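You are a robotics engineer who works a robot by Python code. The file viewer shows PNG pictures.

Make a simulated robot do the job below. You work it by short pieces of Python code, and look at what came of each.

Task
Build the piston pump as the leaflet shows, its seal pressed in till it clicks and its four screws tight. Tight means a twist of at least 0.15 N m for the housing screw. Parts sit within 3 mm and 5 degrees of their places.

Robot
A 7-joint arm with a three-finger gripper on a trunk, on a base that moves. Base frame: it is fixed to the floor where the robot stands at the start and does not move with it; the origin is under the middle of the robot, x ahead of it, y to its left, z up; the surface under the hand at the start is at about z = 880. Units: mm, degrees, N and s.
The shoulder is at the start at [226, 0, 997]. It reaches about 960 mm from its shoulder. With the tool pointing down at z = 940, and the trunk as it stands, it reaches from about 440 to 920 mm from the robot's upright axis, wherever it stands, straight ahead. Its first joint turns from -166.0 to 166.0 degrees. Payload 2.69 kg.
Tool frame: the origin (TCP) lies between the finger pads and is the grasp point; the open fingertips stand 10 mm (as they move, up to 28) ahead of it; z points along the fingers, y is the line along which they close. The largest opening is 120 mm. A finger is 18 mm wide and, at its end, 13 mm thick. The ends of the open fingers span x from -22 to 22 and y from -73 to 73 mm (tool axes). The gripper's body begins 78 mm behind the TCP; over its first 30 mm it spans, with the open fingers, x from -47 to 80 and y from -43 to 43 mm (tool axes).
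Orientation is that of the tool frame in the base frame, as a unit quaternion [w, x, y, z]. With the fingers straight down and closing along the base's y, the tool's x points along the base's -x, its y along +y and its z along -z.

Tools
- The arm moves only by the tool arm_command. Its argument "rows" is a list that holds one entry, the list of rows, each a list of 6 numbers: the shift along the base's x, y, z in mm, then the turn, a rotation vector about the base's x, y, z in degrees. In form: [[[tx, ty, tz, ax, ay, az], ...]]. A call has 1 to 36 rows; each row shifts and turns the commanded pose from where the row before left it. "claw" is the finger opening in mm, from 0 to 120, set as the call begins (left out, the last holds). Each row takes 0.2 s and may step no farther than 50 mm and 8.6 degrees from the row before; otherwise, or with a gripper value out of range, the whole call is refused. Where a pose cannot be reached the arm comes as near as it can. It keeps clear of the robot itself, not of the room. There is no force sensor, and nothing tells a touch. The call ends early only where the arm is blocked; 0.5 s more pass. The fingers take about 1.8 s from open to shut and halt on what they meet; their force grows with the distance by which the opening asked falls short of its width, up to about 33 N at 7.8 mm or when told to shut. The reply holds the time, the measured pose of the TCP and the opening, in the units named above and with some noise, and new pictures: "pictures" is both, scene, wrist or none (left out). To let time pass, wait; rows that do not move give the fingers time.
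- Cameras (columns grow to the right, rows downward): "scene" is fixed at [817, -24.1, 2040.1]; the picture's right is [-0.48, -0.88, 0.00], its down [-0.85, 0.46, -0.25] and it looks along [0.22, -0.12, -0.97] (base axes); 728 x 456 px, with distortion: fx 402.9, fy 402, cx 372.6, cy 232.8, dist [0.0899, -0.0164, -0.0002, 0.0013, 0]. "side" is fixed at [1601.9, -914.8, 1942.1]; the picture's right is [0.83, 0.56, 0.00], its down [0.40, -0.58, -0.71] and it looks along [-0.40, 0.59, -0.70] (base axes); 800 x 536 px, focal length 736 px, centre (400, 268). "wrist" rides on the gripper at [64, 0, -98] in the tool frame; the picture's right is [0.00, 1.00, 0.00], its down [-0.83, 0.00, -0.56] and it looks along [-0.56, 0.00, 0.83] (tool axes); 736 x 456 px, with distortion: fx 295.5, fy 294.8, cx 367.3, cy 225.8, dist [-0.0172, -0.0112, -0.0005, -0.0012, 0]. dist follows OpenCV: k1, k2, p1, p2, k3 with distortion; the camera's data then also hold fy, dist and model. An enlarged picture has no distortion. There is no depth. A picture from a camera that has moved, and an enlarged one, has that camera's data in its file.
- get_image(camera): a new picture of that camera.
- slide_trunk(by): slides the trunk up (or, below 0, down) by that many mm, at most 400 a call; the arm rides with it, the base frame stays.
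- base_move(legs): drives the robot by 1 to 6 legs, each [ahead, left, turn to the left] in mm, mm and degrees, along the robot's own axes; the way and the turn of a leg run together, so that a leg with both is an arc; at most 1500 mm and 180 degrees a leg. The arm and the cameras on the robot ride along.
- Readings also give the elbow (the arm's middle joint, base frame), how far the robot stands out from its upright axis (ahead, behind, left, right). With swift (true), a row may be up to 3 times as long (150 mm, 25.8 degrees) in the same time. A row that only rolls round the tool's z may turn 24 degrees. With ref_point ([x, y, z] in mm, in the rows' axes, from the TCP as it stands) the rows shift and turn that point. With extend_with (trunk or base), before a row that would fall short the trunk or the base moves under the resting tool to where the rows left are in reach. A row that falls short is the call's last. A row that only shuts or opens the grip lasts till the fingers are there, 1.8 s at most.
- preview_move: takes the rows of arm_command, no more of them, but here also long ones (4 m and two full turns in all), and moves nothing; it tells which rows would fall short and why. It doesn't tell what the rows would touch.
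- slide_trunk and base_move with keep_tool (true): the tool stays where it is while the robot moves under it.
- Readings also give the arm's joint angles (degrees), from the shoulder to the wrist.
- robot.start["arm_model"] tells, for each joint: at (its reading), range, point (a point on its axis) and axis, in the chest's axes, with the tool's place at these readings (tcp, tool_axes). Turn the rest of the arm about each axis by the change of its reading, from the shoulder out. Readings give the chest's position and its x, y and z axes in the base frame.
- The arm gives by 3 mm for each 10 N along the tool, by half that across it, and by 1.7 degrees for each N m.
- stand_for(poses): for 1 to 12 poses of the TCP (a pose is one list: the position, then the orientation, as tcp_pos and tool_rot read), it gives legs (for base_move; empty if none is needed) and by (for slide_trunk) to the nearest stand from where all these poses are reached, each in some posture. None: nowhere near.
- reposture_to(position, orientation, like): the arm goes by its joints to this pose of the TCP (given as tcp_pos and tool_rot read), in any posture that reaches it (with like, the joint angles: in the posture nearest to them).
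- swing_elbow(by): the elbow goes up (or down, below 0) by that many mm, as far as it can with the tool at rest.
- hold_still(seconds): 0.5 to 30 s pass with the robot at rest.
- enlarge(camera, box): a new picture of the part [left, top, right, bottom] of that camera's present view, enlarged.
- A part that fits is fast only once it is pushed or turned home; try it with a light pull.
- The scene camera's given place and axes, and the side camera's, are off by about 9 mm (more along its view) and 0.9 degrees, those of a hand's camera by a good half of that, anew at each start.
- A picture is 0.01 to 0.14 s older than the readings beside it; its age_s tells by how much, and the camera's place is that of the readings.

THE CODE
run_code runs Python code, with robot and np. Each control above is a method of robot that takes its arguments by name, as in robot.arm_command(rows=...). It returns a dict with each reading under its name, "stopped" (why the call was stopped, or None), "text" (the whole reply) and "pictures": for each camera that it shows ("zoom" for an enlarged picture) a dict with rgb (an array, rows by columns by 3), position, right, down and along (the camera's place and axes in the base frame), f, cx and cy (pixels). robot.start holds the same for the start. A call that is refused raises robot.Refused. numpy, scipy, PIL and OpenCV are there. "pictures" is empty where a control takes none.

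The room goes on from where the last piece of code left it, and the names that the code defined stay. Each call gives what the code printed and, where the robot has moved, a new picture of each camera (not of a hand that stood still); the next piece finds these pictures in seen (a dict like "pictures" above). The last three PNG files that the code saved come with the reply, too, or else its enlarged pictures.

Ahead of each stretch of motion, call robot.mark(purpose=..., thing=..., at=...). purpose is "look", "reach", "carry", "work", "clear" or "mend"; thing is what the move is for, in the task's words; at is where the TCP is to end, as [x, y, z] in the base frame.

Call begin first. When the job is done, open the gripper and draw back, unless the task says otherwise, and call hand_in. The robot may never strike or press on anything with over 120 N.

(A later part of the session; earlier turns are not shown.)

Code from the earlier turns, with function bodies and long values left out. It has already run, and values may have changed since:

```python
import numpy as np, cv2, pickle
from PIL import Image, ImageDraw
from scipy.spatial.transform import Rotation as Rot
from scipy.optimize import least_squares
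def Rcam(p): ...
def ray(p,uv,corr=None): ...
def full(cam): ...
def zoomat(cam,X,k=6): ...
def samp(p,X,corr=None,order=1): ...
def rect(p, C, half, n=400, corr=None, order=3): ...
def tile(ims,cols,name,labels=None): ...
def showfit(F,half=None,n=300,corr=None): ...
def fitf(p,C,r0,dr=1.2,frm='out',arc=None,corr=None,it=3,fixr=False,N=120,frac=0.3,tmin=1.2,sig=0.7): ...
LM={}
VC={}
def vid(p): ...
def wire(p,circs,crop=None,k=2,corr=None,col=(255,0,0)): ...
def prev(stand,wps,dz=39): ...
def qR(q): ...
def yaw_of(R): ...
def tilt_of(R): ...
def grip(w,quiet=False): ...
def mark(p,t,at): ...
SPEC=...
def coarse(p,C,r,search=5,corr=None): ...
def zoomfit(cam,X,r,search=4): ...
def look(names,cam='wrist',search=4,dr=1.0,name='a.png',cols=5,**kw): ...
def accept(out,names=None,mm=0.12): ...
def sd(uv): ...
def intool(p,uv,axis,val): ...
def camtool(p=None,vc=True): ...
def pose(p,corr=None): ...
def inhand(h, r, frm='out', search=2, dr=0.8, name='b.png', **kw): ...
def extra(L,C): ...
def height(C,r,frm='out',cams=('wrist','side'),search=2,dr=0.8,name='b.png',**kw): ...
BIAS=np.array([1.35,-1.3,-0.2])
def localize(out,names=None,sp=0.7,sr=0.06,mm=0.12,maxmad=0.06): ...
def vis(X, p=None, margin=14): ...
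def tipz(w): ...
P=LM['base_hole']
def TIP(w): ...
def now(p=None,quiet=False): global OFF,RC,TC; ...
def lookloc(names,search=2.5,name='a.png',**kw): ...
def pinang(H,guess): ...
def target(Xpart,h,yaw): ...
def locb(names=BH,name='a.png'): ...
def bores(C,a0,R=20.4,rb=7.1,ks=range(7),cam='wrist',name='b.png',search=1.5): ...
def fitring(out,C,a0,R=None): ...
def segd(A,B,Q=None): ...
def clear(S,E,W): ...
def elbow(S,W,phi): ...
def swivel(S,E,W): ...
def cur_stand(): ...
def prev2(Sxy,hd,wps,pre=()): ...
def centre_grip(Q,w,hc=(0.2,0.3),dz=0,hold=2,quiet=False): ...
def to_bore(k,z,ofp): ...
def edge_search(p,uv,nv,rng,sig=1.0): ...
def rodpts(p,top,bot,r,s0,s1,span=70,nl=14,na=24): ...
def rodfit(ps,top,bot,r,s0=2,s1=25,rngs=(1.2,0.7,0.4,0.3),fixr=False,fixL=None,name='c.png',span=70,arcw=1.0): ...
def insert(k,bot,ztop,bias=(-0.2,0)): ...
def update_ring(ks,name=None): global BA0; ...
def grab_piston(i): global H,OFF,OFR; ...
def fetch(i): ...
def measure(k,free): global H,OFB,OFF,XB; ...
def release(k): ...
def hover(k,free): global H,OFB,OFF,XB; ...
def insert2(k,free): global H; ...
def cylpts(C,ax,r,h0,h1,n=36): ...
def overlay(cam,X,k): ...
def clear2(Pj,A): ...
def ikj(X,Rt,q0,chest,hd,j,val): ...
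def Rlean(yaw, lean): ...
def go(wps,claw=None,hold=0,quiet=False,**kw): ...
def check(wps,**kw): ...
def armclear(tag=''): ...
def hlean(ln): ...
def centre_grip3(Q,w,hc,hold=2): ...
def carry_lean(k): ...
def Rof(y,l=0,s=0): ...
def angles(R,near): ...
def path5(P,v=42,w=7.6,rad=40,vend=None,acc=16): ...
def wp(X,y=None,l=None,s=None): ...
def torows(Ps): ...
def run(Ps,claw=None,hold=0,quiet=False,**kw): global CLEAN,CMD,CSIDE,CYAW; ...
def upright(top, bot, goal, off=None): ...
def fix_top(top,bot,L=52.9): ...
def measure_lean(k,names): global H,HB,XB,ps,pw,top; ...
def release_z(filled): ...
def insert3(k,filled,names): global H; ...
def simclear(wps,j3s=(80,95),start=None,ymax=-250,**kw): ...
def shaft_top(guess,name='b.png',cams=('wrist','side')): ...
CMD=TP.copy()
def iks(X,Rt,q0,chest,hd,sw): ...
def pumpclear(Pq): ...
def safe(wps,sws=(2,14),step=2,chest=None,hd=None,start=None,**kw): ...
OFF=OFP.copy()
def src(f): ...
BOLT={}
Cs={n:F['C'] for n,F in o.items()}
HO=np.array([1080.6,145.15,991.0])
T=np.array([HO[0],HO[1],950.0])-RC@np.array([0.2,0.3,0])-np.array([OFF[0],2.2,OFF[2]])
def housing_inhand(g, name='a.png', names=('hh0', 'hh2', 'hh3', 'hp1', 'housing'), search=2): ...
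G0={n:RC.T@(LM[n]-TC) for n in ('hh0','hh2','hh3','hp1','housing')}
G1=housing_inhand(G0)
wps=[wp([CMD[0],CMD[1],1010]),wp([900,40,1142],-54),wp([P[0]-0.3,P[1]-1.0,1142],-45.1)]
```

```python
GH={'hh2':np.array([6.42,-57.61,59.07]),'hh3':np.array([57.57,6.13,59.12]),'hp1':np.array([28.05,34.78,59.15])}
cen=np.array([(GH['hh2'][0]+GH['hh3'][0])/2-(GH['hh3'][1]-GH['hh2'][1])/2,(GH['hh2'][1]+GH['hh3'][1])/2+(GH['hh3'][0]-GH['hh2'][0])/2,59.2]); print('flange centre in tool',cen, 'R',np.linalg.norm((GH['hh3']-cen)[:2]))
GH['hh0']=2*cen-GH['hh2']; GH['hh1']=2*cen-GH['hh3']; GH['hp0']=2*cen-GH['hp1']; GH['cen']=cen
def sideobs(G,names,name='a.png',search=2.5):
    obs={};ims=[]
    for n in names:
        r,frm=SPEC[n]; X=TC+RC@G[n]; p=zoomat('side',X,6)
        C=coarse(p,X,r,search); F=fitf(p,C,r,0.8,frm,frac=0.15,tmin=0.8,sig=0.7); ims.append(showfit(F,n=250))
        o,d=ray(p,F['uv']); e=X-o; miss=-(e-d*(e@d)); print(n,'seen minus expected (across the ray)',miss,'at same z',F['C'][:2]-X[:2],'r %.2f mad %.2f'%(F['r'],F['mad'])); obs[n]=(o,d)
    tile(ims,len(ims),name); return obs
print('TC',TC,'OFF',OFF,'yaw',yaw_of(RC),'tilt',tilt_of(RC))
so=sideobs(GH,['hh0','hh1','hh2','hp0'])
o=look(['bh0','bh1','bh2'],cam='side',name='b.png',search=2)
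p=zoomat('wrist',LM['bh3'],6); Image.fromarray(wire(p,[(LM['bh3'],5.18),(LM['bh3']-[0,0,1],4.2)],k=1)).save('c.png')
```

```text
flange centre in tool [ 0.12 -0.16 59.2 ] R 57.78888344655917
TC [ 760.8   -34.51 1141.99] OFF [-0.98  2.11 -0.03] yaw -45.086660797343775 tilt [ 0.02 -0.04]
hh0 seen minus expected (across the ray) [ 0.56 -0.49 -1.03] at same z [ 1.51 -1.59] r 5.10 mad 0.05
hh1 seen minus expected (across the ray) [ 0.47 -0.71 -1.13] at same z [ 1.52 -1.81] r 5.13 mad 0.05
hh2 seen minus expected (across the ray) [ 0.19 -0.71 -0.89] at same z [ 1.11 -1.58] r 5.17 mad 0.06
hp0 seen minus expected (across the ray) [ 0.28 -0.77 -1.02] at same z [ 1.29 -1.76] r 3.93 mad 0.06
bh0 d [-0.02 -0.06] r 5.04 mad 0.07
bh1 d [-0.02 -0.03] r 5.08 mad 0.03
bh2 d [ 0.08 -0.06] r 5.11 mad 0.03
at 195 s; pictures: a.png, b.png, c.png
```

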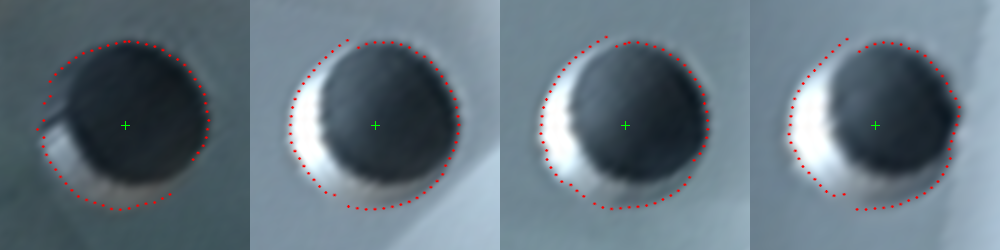

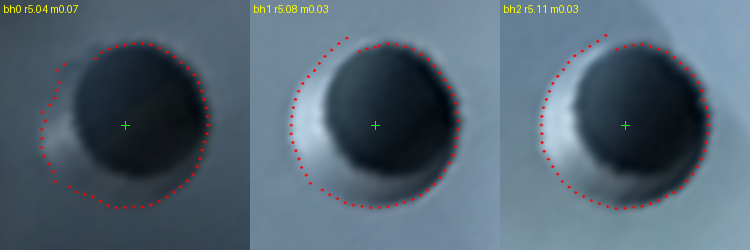

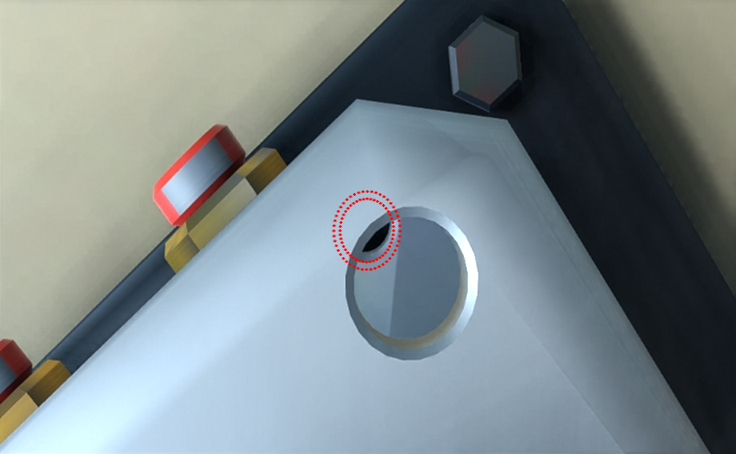

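```python
B=CMD+np.array([0.4,-0.1,-68])
go([wp(B,-44.95)],v=22,vend=4); now()
print('TC',TC,'OFF',OFF,'yaw',yaw_of(RC),'tilt',tilt_of(RC))
so=sideobs(GH,['hh0','hh1','hh2','hp0'])
p=zoomat('wrist',LM['bh3'],6); Image.fromarray(wire(p,[(LM['bh3'],5.18),(LM['bh3']-[0,0,1],4.2)],k=1)).save('c.png')
Image.fromarray(zoomat('side',[762,-35,1000],5)['rgb']).save('b.png')
```

```text
t 196.3 tcp [ 760.5  -33.7 1074.3] yaw -45.03 tilt [0.04 0.11] | err [-1.47  3.04  0.3 ] -0.08 | grip 75.7 elbow [806.1, 311.4, 1210.4] q [-45.6, 115.3, 45.0, 131.6, -139.2, -101.3, -56.0] chest [469.5, 100.6, 1036.0] 
TC [ 761.02  -34.27 1073.86] OFF [-0.98  2.11 -0.03] yaw -45.0925207963933 tilt [0.08 0.08]
hh0 seen minus expected (across the ray) [ 0.9  -1.15 -1.9 ] at same z [ 2.53 -3.03] r 5.07 mad 0.06
hh1 seen minus expected (across the ray) [ 0.75 -1.32 -1.84] at same z [ 2.34 -2.97] r 5.16 mad 0.05
hh2 seen minus expected (across the ray) [ 0.43 -1.34 -1.63] at same z [ 1.99 -2.81] r 5.16 mad 0.04
hp0 seen minus expected (across the ray) [ 0.56 -1.4  -1.77] at same z [ 2.17 -2.99] r 3.93 mad 0.05
at 196 s; pictures: scene, wrist, side, a.png, c.png, b.png
```

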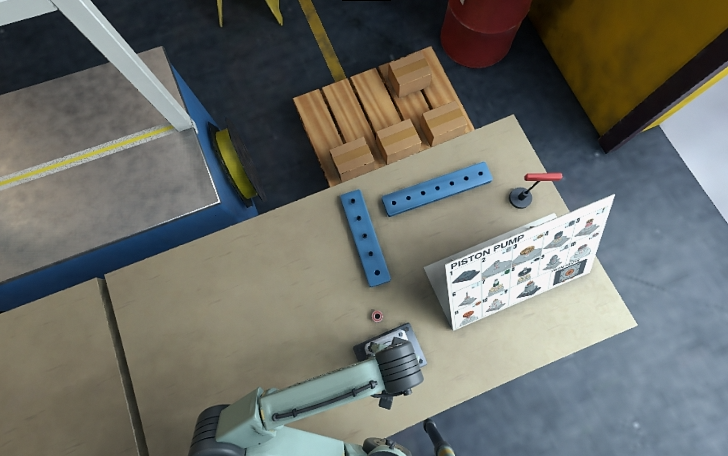

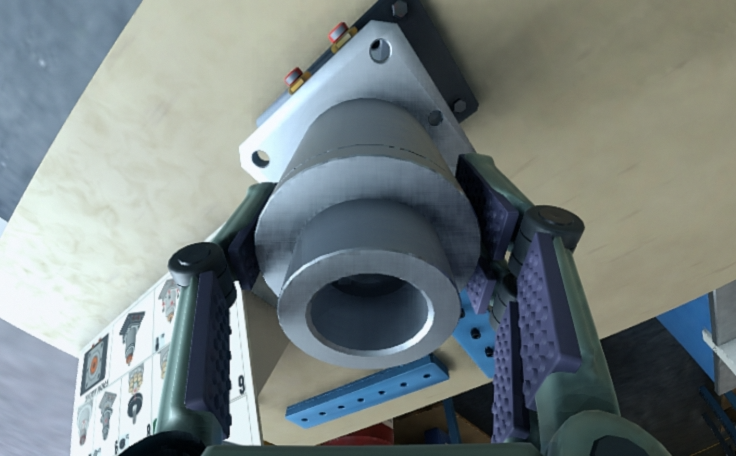

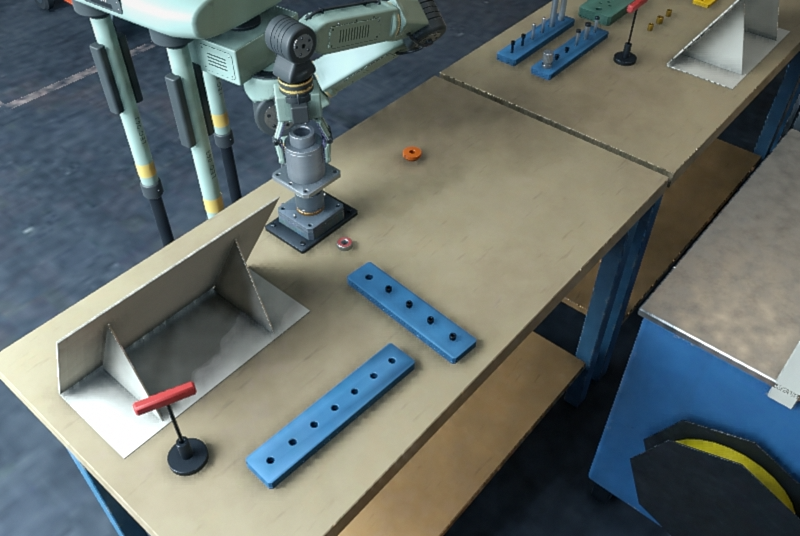

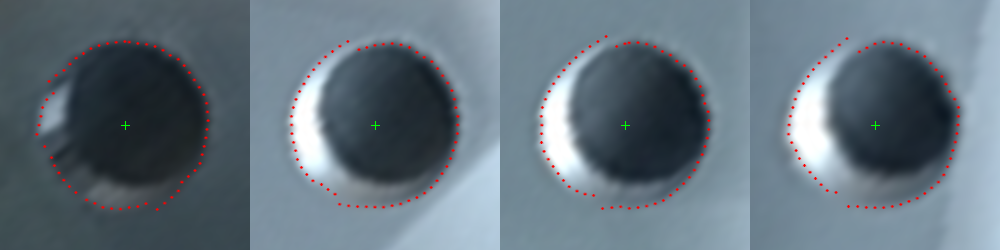

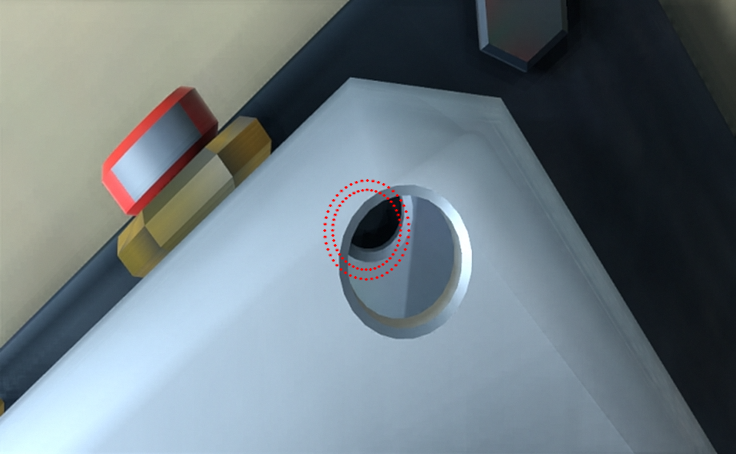

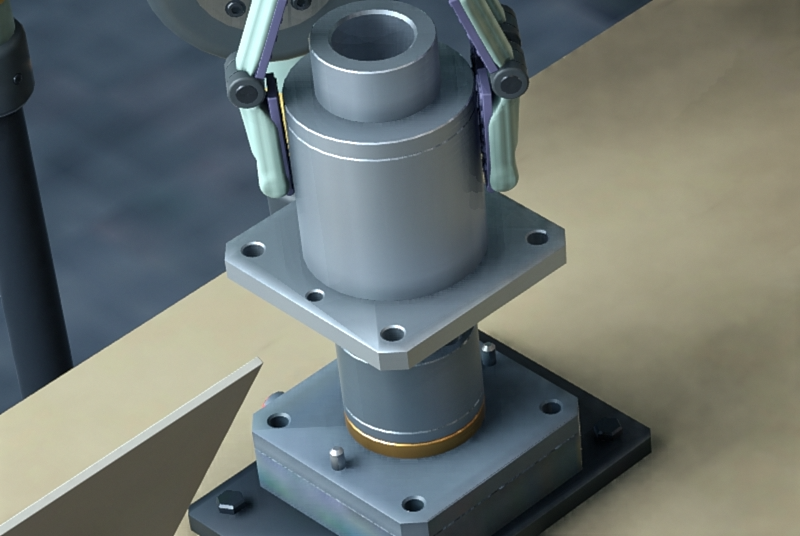

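```python
def through(n_base='bh3',n_h='hh3',r=4.0,dz=1.18,name='c.png'):
    # base hole seen through the flange hole: returns apparent centre of its inner rim
    C=LM[n_base]-[0,0,dz]; p=zoomat('wrist',C,6); o,_=pose(p)
    Hc=TC+RC@GH[n_h]
    def visible(X):
        ok=np.ones(len(X),bool)
        for zz in (Hc[2]-1.2,Hc[2]-9):
            Q=o+(X-o)*((zz-o[2])/(X[:,2]-o[2]))[:,None]; ok&=np.hypot(*(Q[:,:2]-Hc[:2]).T)<3.65
        return ok
    a=np.radians(np.arange(0,360,3.)); N=np.stack([np.cos(a),np.sin(a),0*a],-1); best=[]
    for dx in np.arange(-3,3.01,.1):
        for dy in np.arange(-3,3.01,.1):
            Cc=C+[dx,dy,0]; v=visible(Cc+N*(r+.25))&visible(Cc+N*(r-.25))
            if v.sum()<12: continue
            A=samp(p,(Cc+N*(r+.15))[v]).mean(-1); B=samp(p,(Cc+N*(r-.15))[v]).mean(-1)
            best.append((np.clip((A-B)/(A+B+10),-1,0.35).sum(),dx,dy,v.sum()))
    s,dx,dy,k=max(best); Cc=C+[dx,dy,0]; print(n_base,'seen at offset %.2f %.2f score %.1f of %d'%(dx,dy,s,k))
    if name: Image.fromarray(wire(p,[(Cc,r)],k=1)).save(name)
    return o,(Cc-o)/np.linalg.norm(Cc-o),C
def bolt(nm,half=7):
    p0,X=BOLT[nm]; p=zoomat('wrist',X,6); s=12
    A=rect(p0,X,half,2*half*s).astype(np.float32); B=rect(p,X,half+4,2*(half+4)*s).astype(np.float32)
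    m=cv2.matchTemplate(B,A,cv2.TM_CCOEFF_NORMED); j,i=np.unravel_index(m.argmax(),m.shape); d=np.array([-(j-4*s)/s,-(i-4*s)/s,0]); print(nm,'seen at offset',d[:2],'ncc %.2f'%m.max())
    o,_=pose(p); return o,(X+d-o)/np.linalg.norm(X+d-o),X
def solve(so,G,wr,sp=1.5):
    global TC,OFF,BIAS
    def f(x):
        r=[x[:3]/sp,[x[3]/0.2]]; Rz=Rot.from_euler('z',x[3],degrees=True).as_matrix()
        for n,(o,d) in so.items():
            e=TC+x[:3]+Rz@RC@G[n]-o; r.append((e-d*(e@d))/0.25)
        for (o,d,X),sg in wr:
            e=X-(o+x[:3]); r.append((e-d*(e@d))/sg)
        return np.concatenate(r)
    s=least_squares(f,np.zeros(4),loss='soft_l1'); print('shift',s.x,'sd',np.sqrt(np.diag(np.linalg.inv(s.jac.T@s.jac))),'max res',abs(s.fun[4:]).max())
    p=full('wrist'); VC[vid(p)][:3]+=Rcam(p).T@s.x[:3]; now(p); return s.x
wr=[(through(),0.15),(bolt('boltB'),0.3)]
x=solve(so,GH,wr)
fc=TC+RC@GH['cen']; tp=TC+RC@np.array([-0.3,0.4,-42.3]); print('flange centre - P',fc-P,'top - P',tp-P,'hh3',TC+RC@GH['hh3']-LM['bh3'],'hh1',TC+RC@GH['hh1']-LM['bh1'])
```

```text
bh3 seen at offset -1.20 1.60 score 13.0 of 37
boltB seen at offset [-1.    1.67] ncc 0.99
shift [ 1.22 -1.68 -1.25 -0.1 ] sd [0.12 0.13 0.2  0.15] max res 1.0907542350350923
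TC [ 762.24  -35.95 1072.61] yaw -45.09 tilt [0.08 0.08] OFF [ 0.27  0.79 -1.39]
flange centre - P [ 0.26 -0.26 91.28] top - P [  0.81  -0.3  192.79] hh3 [ 0.59 -0.25 91.37] hh1 [-0.08 -0.27 91.18]
at 196 s; pictures: c.png
```

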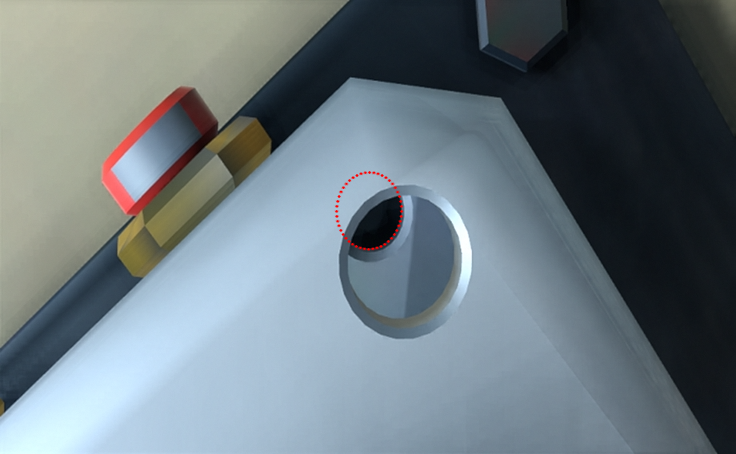

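```python
def hcheck(names=('hh0','hh1','hh2','hp0'),bolts=('boltB',)):
    now(); G=housing_inhand(GH,names=('hh2','hh3'),name='b.png')
    so=sideobs(GH,names)
    wr=[(through(name=None),0.15)]+[(bolt(b),0.3) for b in bolts]
    x=solve(so,GH,wr)
    fc=TC+RC@GH['cen']; print('flange centre - P',fc-P,'bottom z %.1f'%(fc[2]-10.2),'hh3',TC+RC@GH['hh3']-LM['bh3'],'hh1',TC+RC@GH['hh1']-LM['bh1'])
    Image.fromarray(zoomat('side',[762,-35,fc[2]],5)['rgb']).save('c.png')
B=CMD+np.array([-0.2,0.2,-36])
go([wp(B,-44.7)],v=8,vend=5); hcheck()
```

```text
t 197.7 tcp [ 761.5  -35.2 1037.6] yaw -44.56 tilt [0.15 0.06] | err [-0.27  1.34 -0.4 ] 0.14 | grip 75.7 elbow [807.7, 317.0, 1203.1] q [-46.3, 113.7, 48.7, 136.2, -136.1, -97.4, -56.8] chest [469.6, 100.5, 1035.7] 
hh2 in tool [  6.41 -57.61  59.07] d [-0.01  0.   -0.  ] r 5.13 mad 0.01
hh3 in tool [57.57  6.12 59.12] d [-0.   -0.01 -0.  ] r 5.14 mad 0.01
hh0 seen minus expected (across the ray) [ 0.33 -0.18 -0.44] at same z [ 0.69 -0.59] r 5.13 mad 0.07
hh1 seen minus expected (across the ray) [ 0.29 -0.3  -0.5 ] at same z [ 0.71 -0.73] r 5.17 mad 0.04
hh2 seen minus expected (across the ray) [-0.03 -0.45 -0.36] at same z [ 0.3  -0.76] r 5.17 mad 0.04
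hp0 seen minus expected (across the ray) [ 0.1  -0.41 -0.44] at same z [ 0.48 -0.78] r 3.97 mad 0.05
bh3 seen at offset -0.70 0.40 score 16.1 of 47
boltB seen at offset [-0.75  0.33] ncc 0.99
shift [ 0.61 -0.52 -0.06 -0.05] sd [0.14 0.15 0.21 0.15] max res 1.1780644215482425
TC [ 762.54  -36.05 1036.98] yaw -44.71 tilt [-0.02  0.11] OFF [ 0.77  0.48 -1.02]
flange centre - P [ 0.44 -0.33 55.66] bottom z 967.6 hh3 [ 0.47 -0.56 55.84] hh1 [ 0.41 -0.1  55.46]
at 198 s; pictures: scene, wrist, side, b.png, a.png, c.png
```

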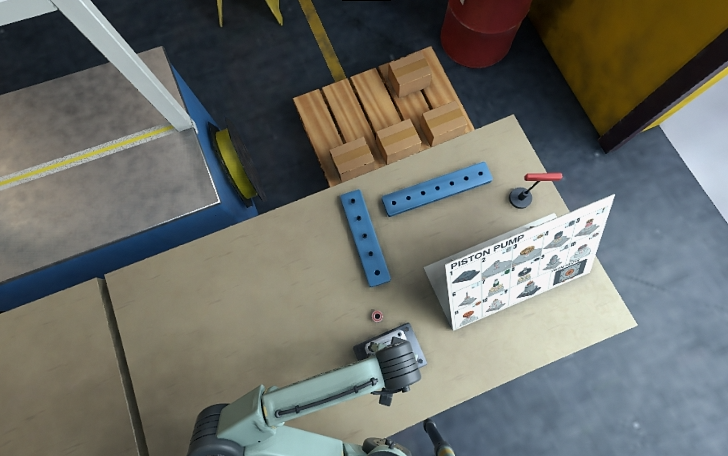

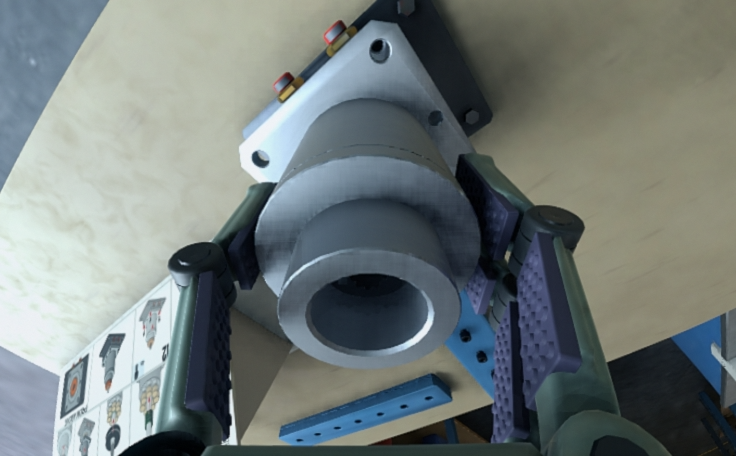

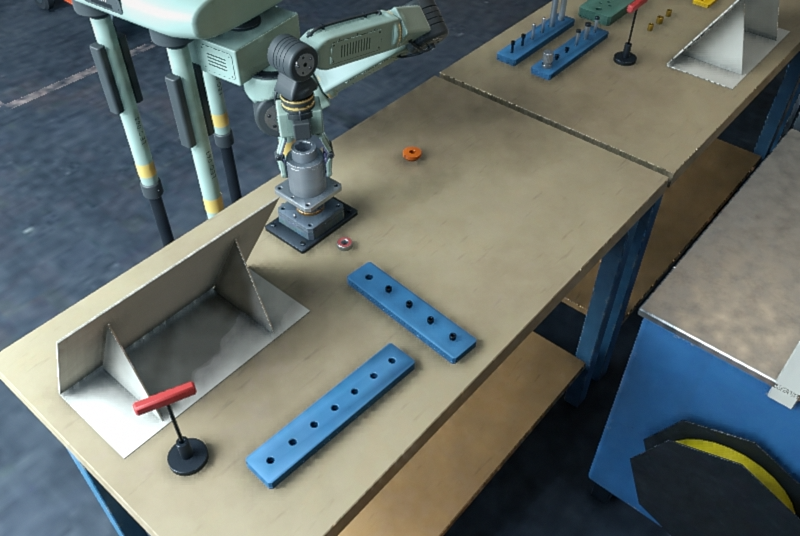

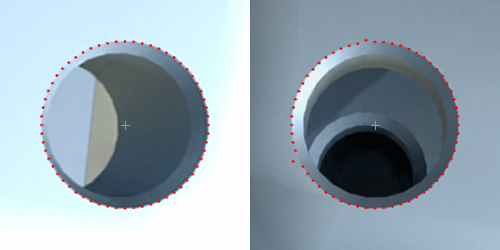

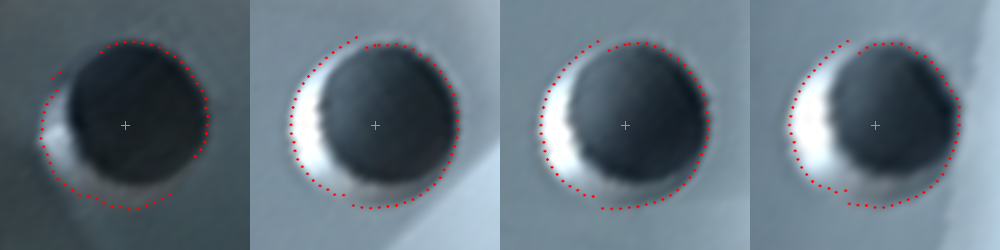

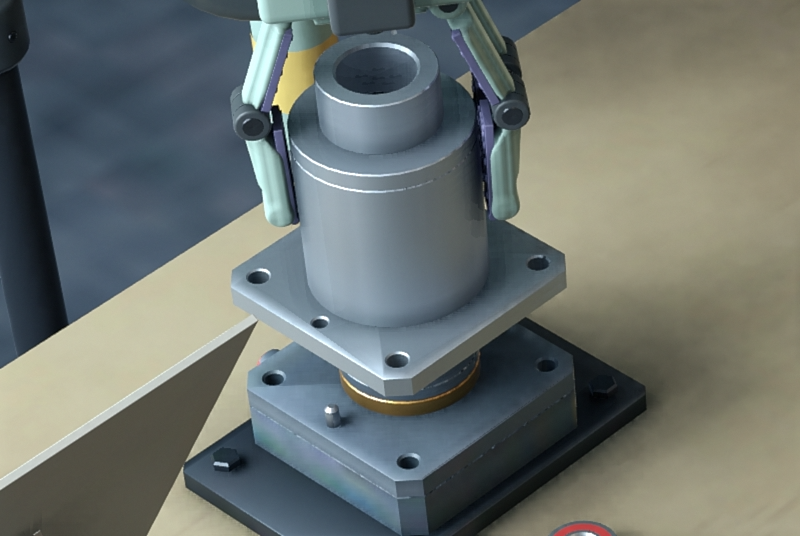

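```python
B=CMD+np.array([-0.35,0.25,-33.5])
go([wp(B,-44.78)],v=8,vend=4); hcheck(bolts=())
```

```text
t 199.1 tcp [ 760.7  -32.7 1005.1] yaw -44.56 tilt [0.15 0.06] | err [-0.72  3.59  0.6 ] 0.22 | grip 75.7 elbow [811.3, 319.0, 1188.6] q [-46.6, 111.8, 52.4, 140.4, -132.4, -94.4, -57.8] chest [469.6, 100.5, 1035.7] 
hh2 in tool [  6.41 -57.61  59.07] d [-0.01  0.    0.  ] r 5.13 mad 0.01
hh3 in tool [57.57  6.13 59.12] d [-0. -0. -0.] r 5.14 mad 0.01
hh0 seen minus expected (across the ray) [ 0.41  0.09 -0.24] at same z [ 0.6  -0.12] r 5.14 mad 0.07
hh1 seen minus expected (across the ray) [ 0.4   0.   -0.32] at same z [ 0.66 -0.27] r 5.12 mad 0.06
hh2 seen minus expected (across the ray) [ 0.08 -0.03 -0.1 ] at same z [ 0.17 -0.12] r 5.16 mad 0.05
hp0 seen minus expected (across the ray) [ 0.18 -0.08 -0.22] at same z [ 0.36 -0.26] r 3.95 mad 0.05
bh3 seen at offset -0.60 -0.10 score 15.8 of 45
shift [ 0.49 -0.03 -0.08 -0.06] sd [0.17 0.18 0.24 0.15] max res 1.0492945524870265
TC [ 762.13  -34.65 1004.01] yaw -44.58 tilt [0.04 0.02] OFF [ 0.72  1.63 -0.49]
flange centre - P [ 0.1   0.97 22.69] bottom z 934.6 hh3 [ 0.03  0.66 22.76] hh1 [ 0.17  1.29 22.6 ]
at 199 s; pictures: scene, wrist, side, b.png, a.png, c.png
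```

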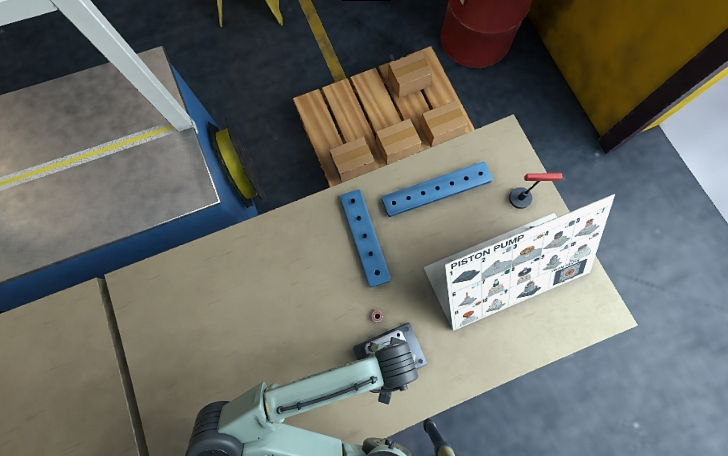

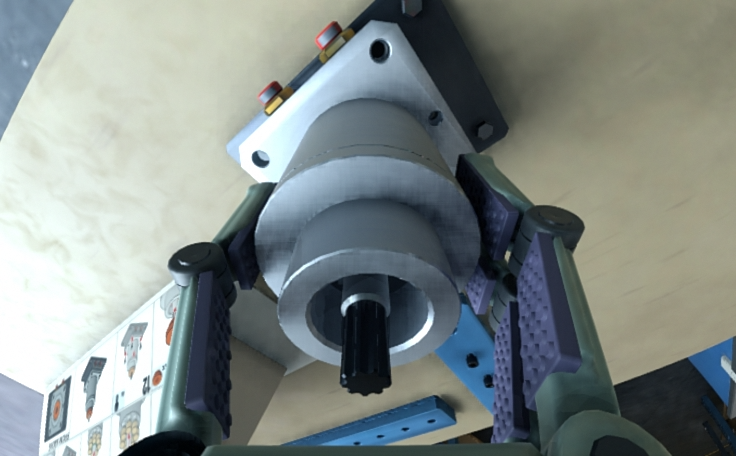

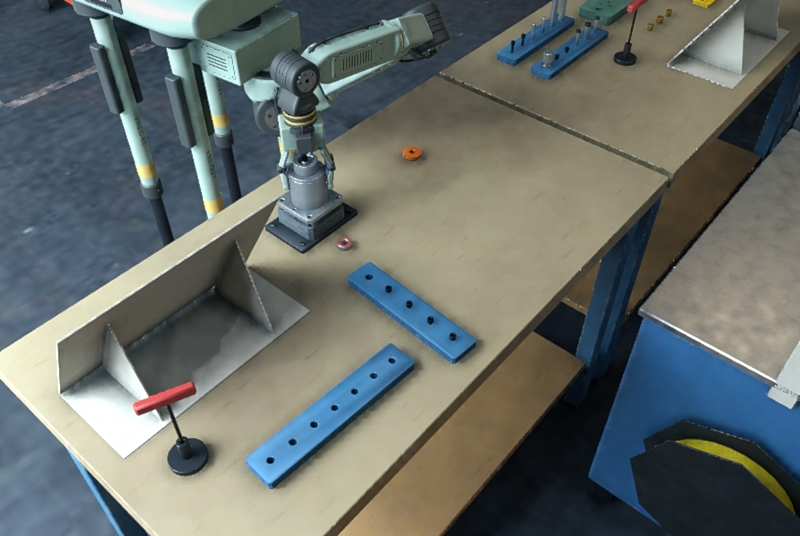

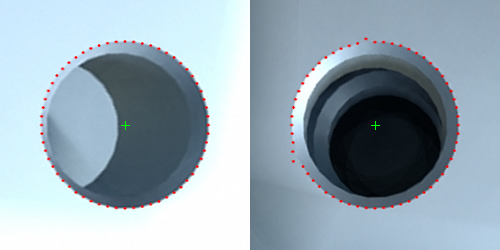

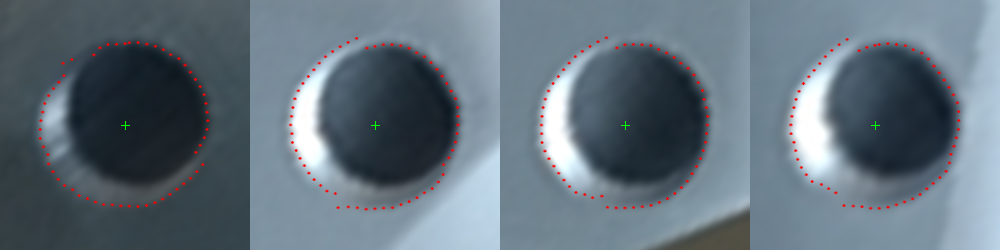

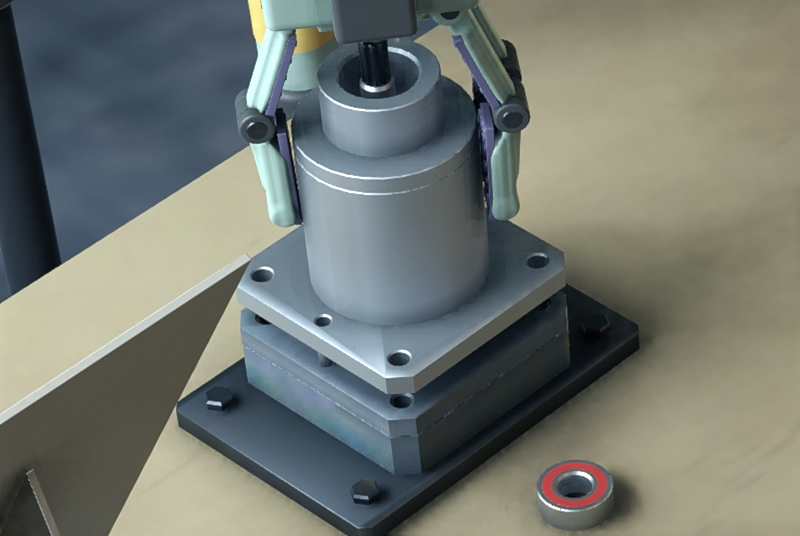

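```python
A=CMD+np.array([-0.1,-0.9,-1.5]); B=A.copy(); B[2]=CMD[2]-13.8
go([wp(A,-44.98),wp(B,-44.98)],v=3.5,vend=2.5,rad=0.5); hcheck(bolts=())
```

```text
t 200.4 tcp [761.1 -34.  992.3] yaw -44.56 tilt [0.19 0.17] | err [-0.22  3.19  1.6 ] 0.42 | grip 75.7 elbow [814.8, 320.2, 1186.6] q [-46.2, 111.3, 54.3, 141.7, -130.7, -93.1, -58.3] chest [469.4, 100.7, 1035.8] 
hh2 in tool [  6.42 -57.58  59.07] d [-0.    0.03  0.  ] r 5.13 mad 0.01
hh3 in tool [57.55  6.15 59.12] d [-0.02  0.02  0.  ] r 5.14 mad 0.01
hh0 seen minus expected (across the ray) [ 0.09 -0.13 -0.19] at same z [ 0.24 -0.3 ] r 5.13 mad 0.07
hh1 seen minus expected (across the ray) [-0.   -0.25 -0.21] at same z [ 0.17 -0.43] r 5.16 mad 0.05
hh2 seen minus expected (across the ray) [-0.31 -0.3   0.02] at same z [-0.33 -0.27] r 5.14 mad 0.06
hp0 seen minus expected (across the ray) [-0.18 -0.35 -0.14] at same z [-0.06 -0.46] r 3.99 mad 0.08
bh3 seen at offset -0.80 0.60 score 10.5 of 30
shift [ 0.61 -0.74  0.56 -0.09] sd [0.19 0.19 0.26 0.15] max res 1.1505973390339932
TC [762.29 -36.01 991.6 ] yaw -44.71 tilt [0.19 0.13] OFF [0.97 1.17 0.9 ]
flange centre - P [ 0.41 -0.27 10.28] bottom z 922.2 hh3 [ 0.44 -0.5  10.34] hh1 [ 0.38 -0.04 10.2 ]
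at 200 s; pictures: scene, wrist, side, b.png, a.png, c.png
```

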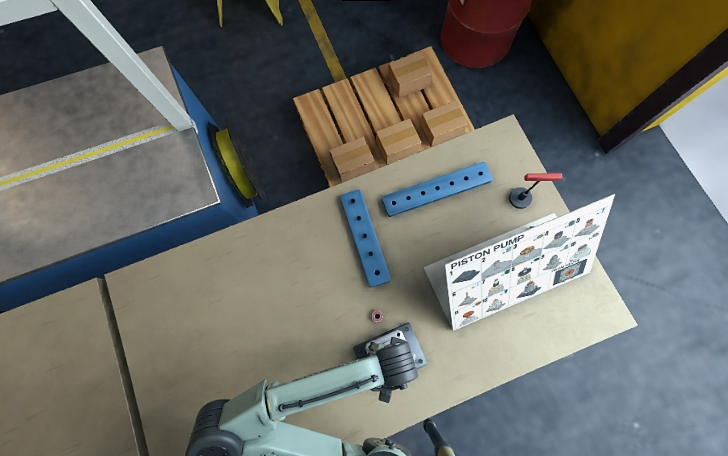

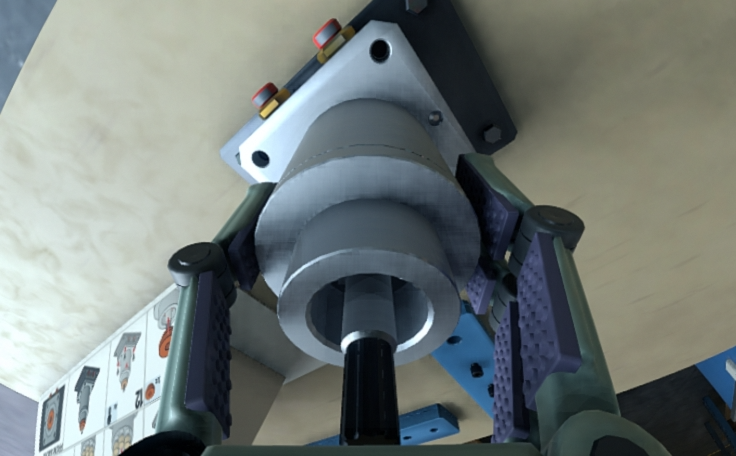

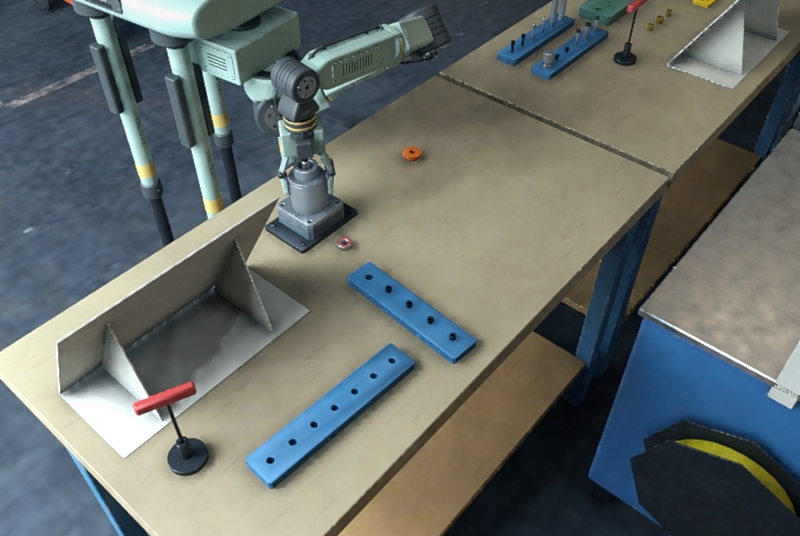

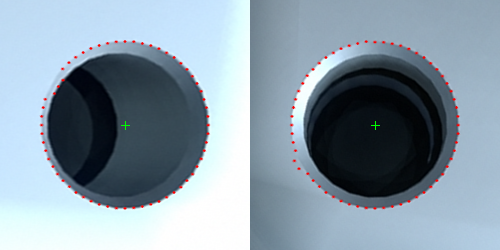

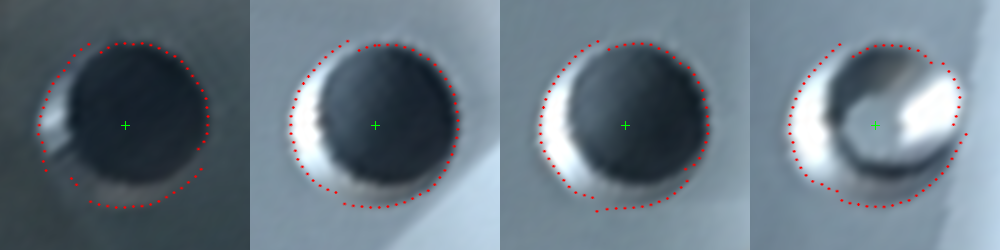

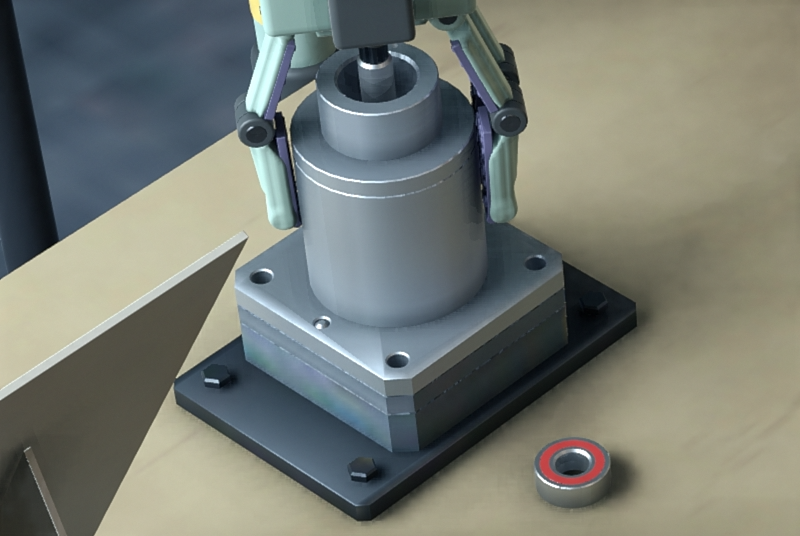

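```python
BE=LM['bearing'].copy()
mark('clear','housing',[P[0],P[1],1098])
grip(88,quiet=True)
go([wp([CMD[0],CMD[1],1092])],quiet=True); now()
for i in range(4):
    LM['fh%d'%i]=LM['bh%d'%i]+[0.3,-0.2,10.25]; SPEC['fh%d'%i]=(5.14,'out')
LM['neck']=np.array([P[0]+0.3,P[1]-0.2,1033.8]); SPEC['neck']=(17.38,'out')
wr=[(bolt('boltB'),0.2)]
o=look(['fh0','fh2','fh3','neck'],search=2,name='a.png')
print(TC,OFF)
wps=[wp([CMD[0]+8,CMD[1]-2,1104],-50),wp([BE[0]+2,BE[1]-1,1100],-95),wp([BE[0],BE[1]-1.2,1010],-101),wp([BE[0],BE[1]-1.2,913],-101)]
safe(wps,rad=[8,40,20,10])
Image.fromarray(zoomat('side',[762,-35,990],5)['rgb']).save('c.png')
```

```text
boltB seen at offset [-0.17  0.33] ncc 0.99
fh0 d [-0.31  0.38] r 5.17 mad 0.01
fh2 d [-0.5  -0.12] r 4.90 mad 0.07
fh3 d [-0.49  0.24] r 5.17 mad 0.01
neck d [-0.11  0.06] r 17.49 mad 0.02
[ 761.9   -35.32 1092.94] [0.97 1.17 0.9 ]
14 rows; (arm-leaflet, arm-pump, hand-leaflet) [(124, 88, 127), (124, 89, 127)] every row is in reach
at 203 s; pictures: scene, wrist, side, a.png, c.png
```

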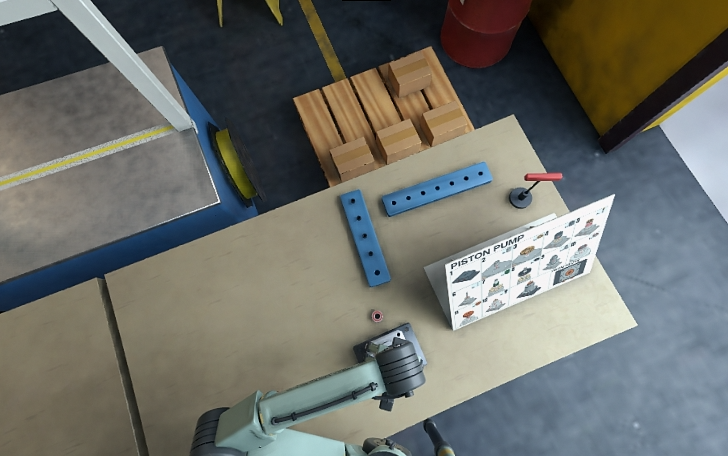

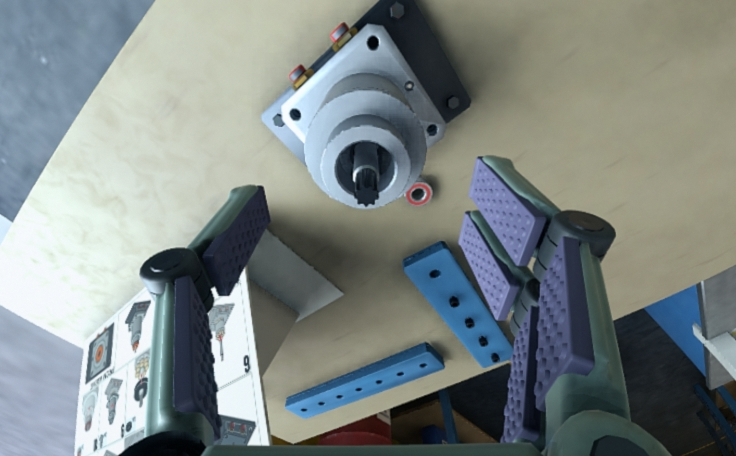

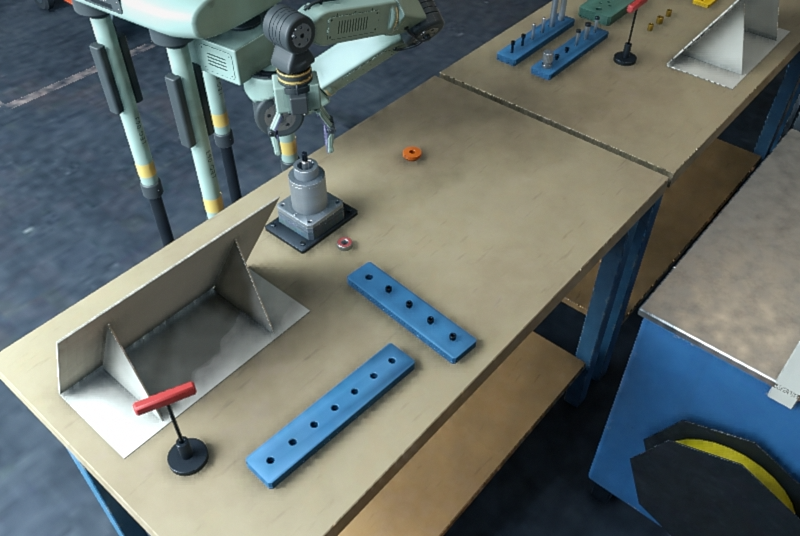

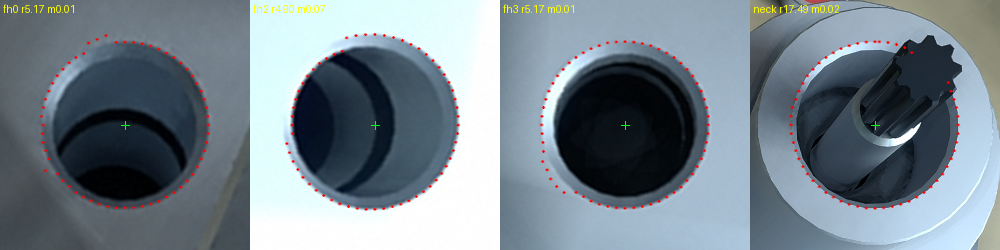

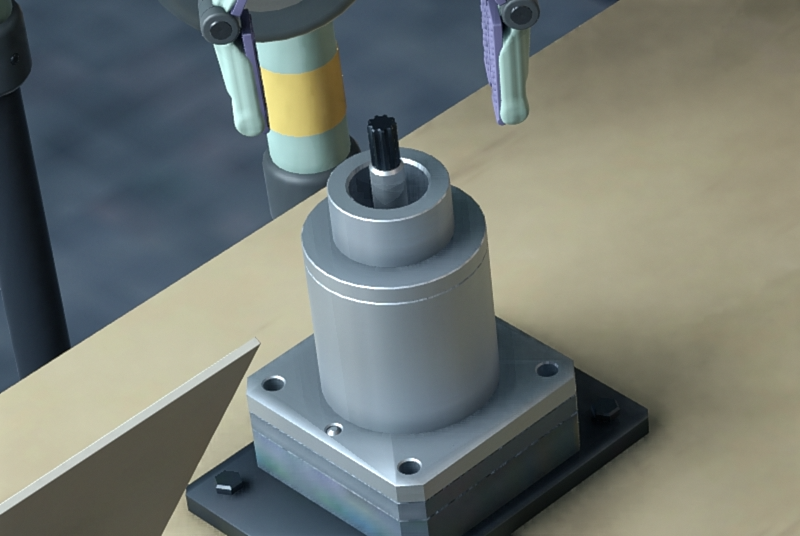

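```python
for i in range(4): LM['fh%d'%i]=LM['bh%d'%i]+[0.0,0.0,10.25]; SPEC['fh%d'%i]=(5.16,'out')
localize({n:o[n] for n in ('fh0','fh3')},mm=0.1)
print(height(LM['neck'],17.38,'out',name='a.png'))
o2=look(['bearing'],search=2,name=None)
shaft_top(np.array([P[0],P[1],1064.0]),name='b.png')
mark('reach','bearing',[BE[0],BE[1],913])
go(wps,claw=45,rad=[8,40,20,10]); now()
o=lookloc(['bearing'],name='c.png')
print('bearing in tool',RC.T@(BE-TC))
```

```text
loc ['fh0', 'fh3'] shift [ 0.17 -0.08 -0.34] rot [-0.   -0.02  0.02] sd [0.27 0.3  0.37] res [0.06 0.06]
TC [ 762.05  -35.43 1092.6 ] yaw -44.77 tilt [0.22 0.21] OFF [0.73 1.76 0.6 ]
centre [ 761.91  -35.75 1034.12] miss [0.11 0.11] r [np.float64(17.45), np.float64(17.39)] mad [0.02, 0.07]
[ 761.91  -35.75 1034.12]
bearing d [0.01 0.01] r 13.52 mad 0.02
t 205.9 tcp [866.8 -54.2 916. ] yaw -100.96 tilt [0.02 0.16] | err [-1.32  3.35  3.  ] 0.04 | grip 45.2 elbow [856.7, 309.0, 1115.2] q [-40.4, 101.2, 74.1, 132.5, -109.0, -93.9, 7.3] chest [469.4, 100.6, 1035.7] 
bearing d [0.71 0.3 ] r 13.40 mad 0.01
loc ['bearing'] shift [-0.65 -0.19  0.17] rot [-0.01 -0.01 -0.  ] sd [0.17 0.18 0.7 ] res [0.01]
TC [867.26 -55.36 914.67] yaw -101.09 tilt [0.01 0.02] OFF [-0.86  2.19  1.67]
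bearing in tool [-0.81  1.04 22.56]
at 206 s; pictures: scene, wrist, side, a.png, b.png, c.png
```

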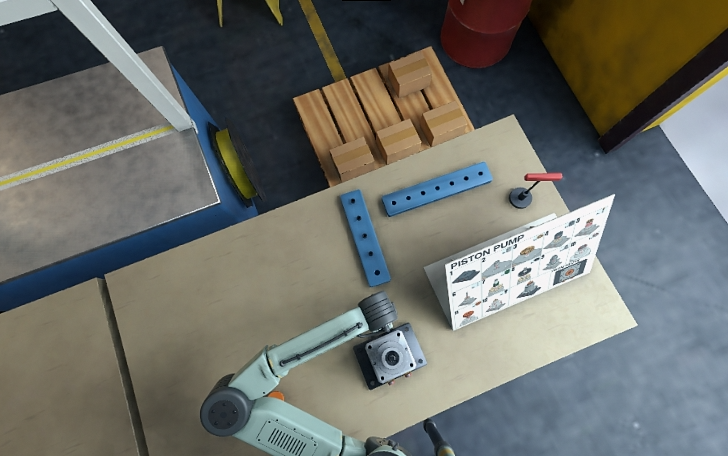

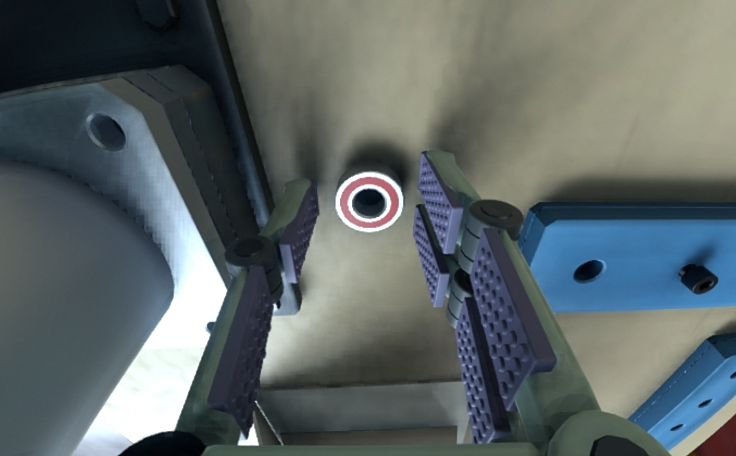

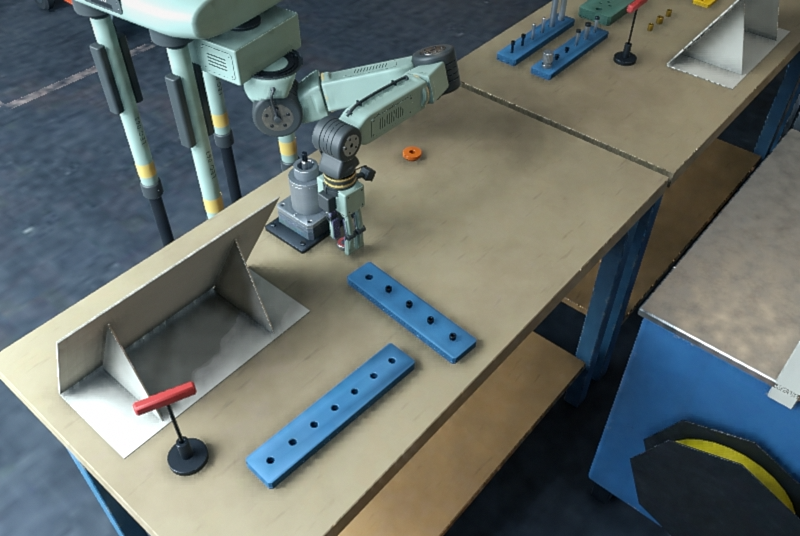

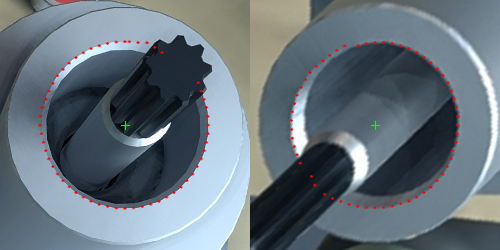

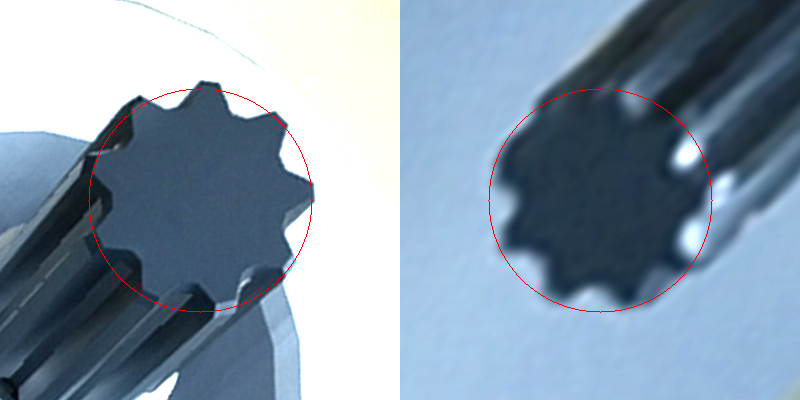

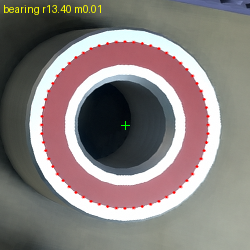

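```python
LM['neck']=np.array([761.9,-35.72,1034.1]); SPEC['neck']=(17.42,'out')
o=look(['bearing','fh0'],search=2,name='a.png'); localize(o,mm=0.1)
print('bearing in tool',RC.T@(BE-TC))
centre_grip3(BE,25,(0.2,0.3,20.4),hold=3)
H=inhand(np.array([0.2,0.3,20.4]),13.5,'in',name='b.png')
Image.fromarray(zoomat('side',BE,6)['rgb']).save('c.png')
```

```text
bearing d [0.01 0.01] r 13.42 mad 0.01
fh0 d [ 1.09 -0.12] r 5.08 mad 0.03
loc ['bearing', 'fh0'] shift [-0.04  0.33  0.99] rot [ 0.04  0.01 -0.06] sd [0.17 0.15 0.19] res [0.11 0.12]
TC [867.27 -54.97 915.61] yaw -101.04 tilt [0.   0.07] OFF [-0.85  2.58  2.61]
bearing in tool [-1.22  1.1  23.51]
grip 31.7
in hand [ 0.74  0.27 20.4 ] r 13.48 mad 0.01 by size [ 0.62  0.27 20.6 ]
at 207 s; pictures: scene, wrist, side, a.png, b.png, c.png
```

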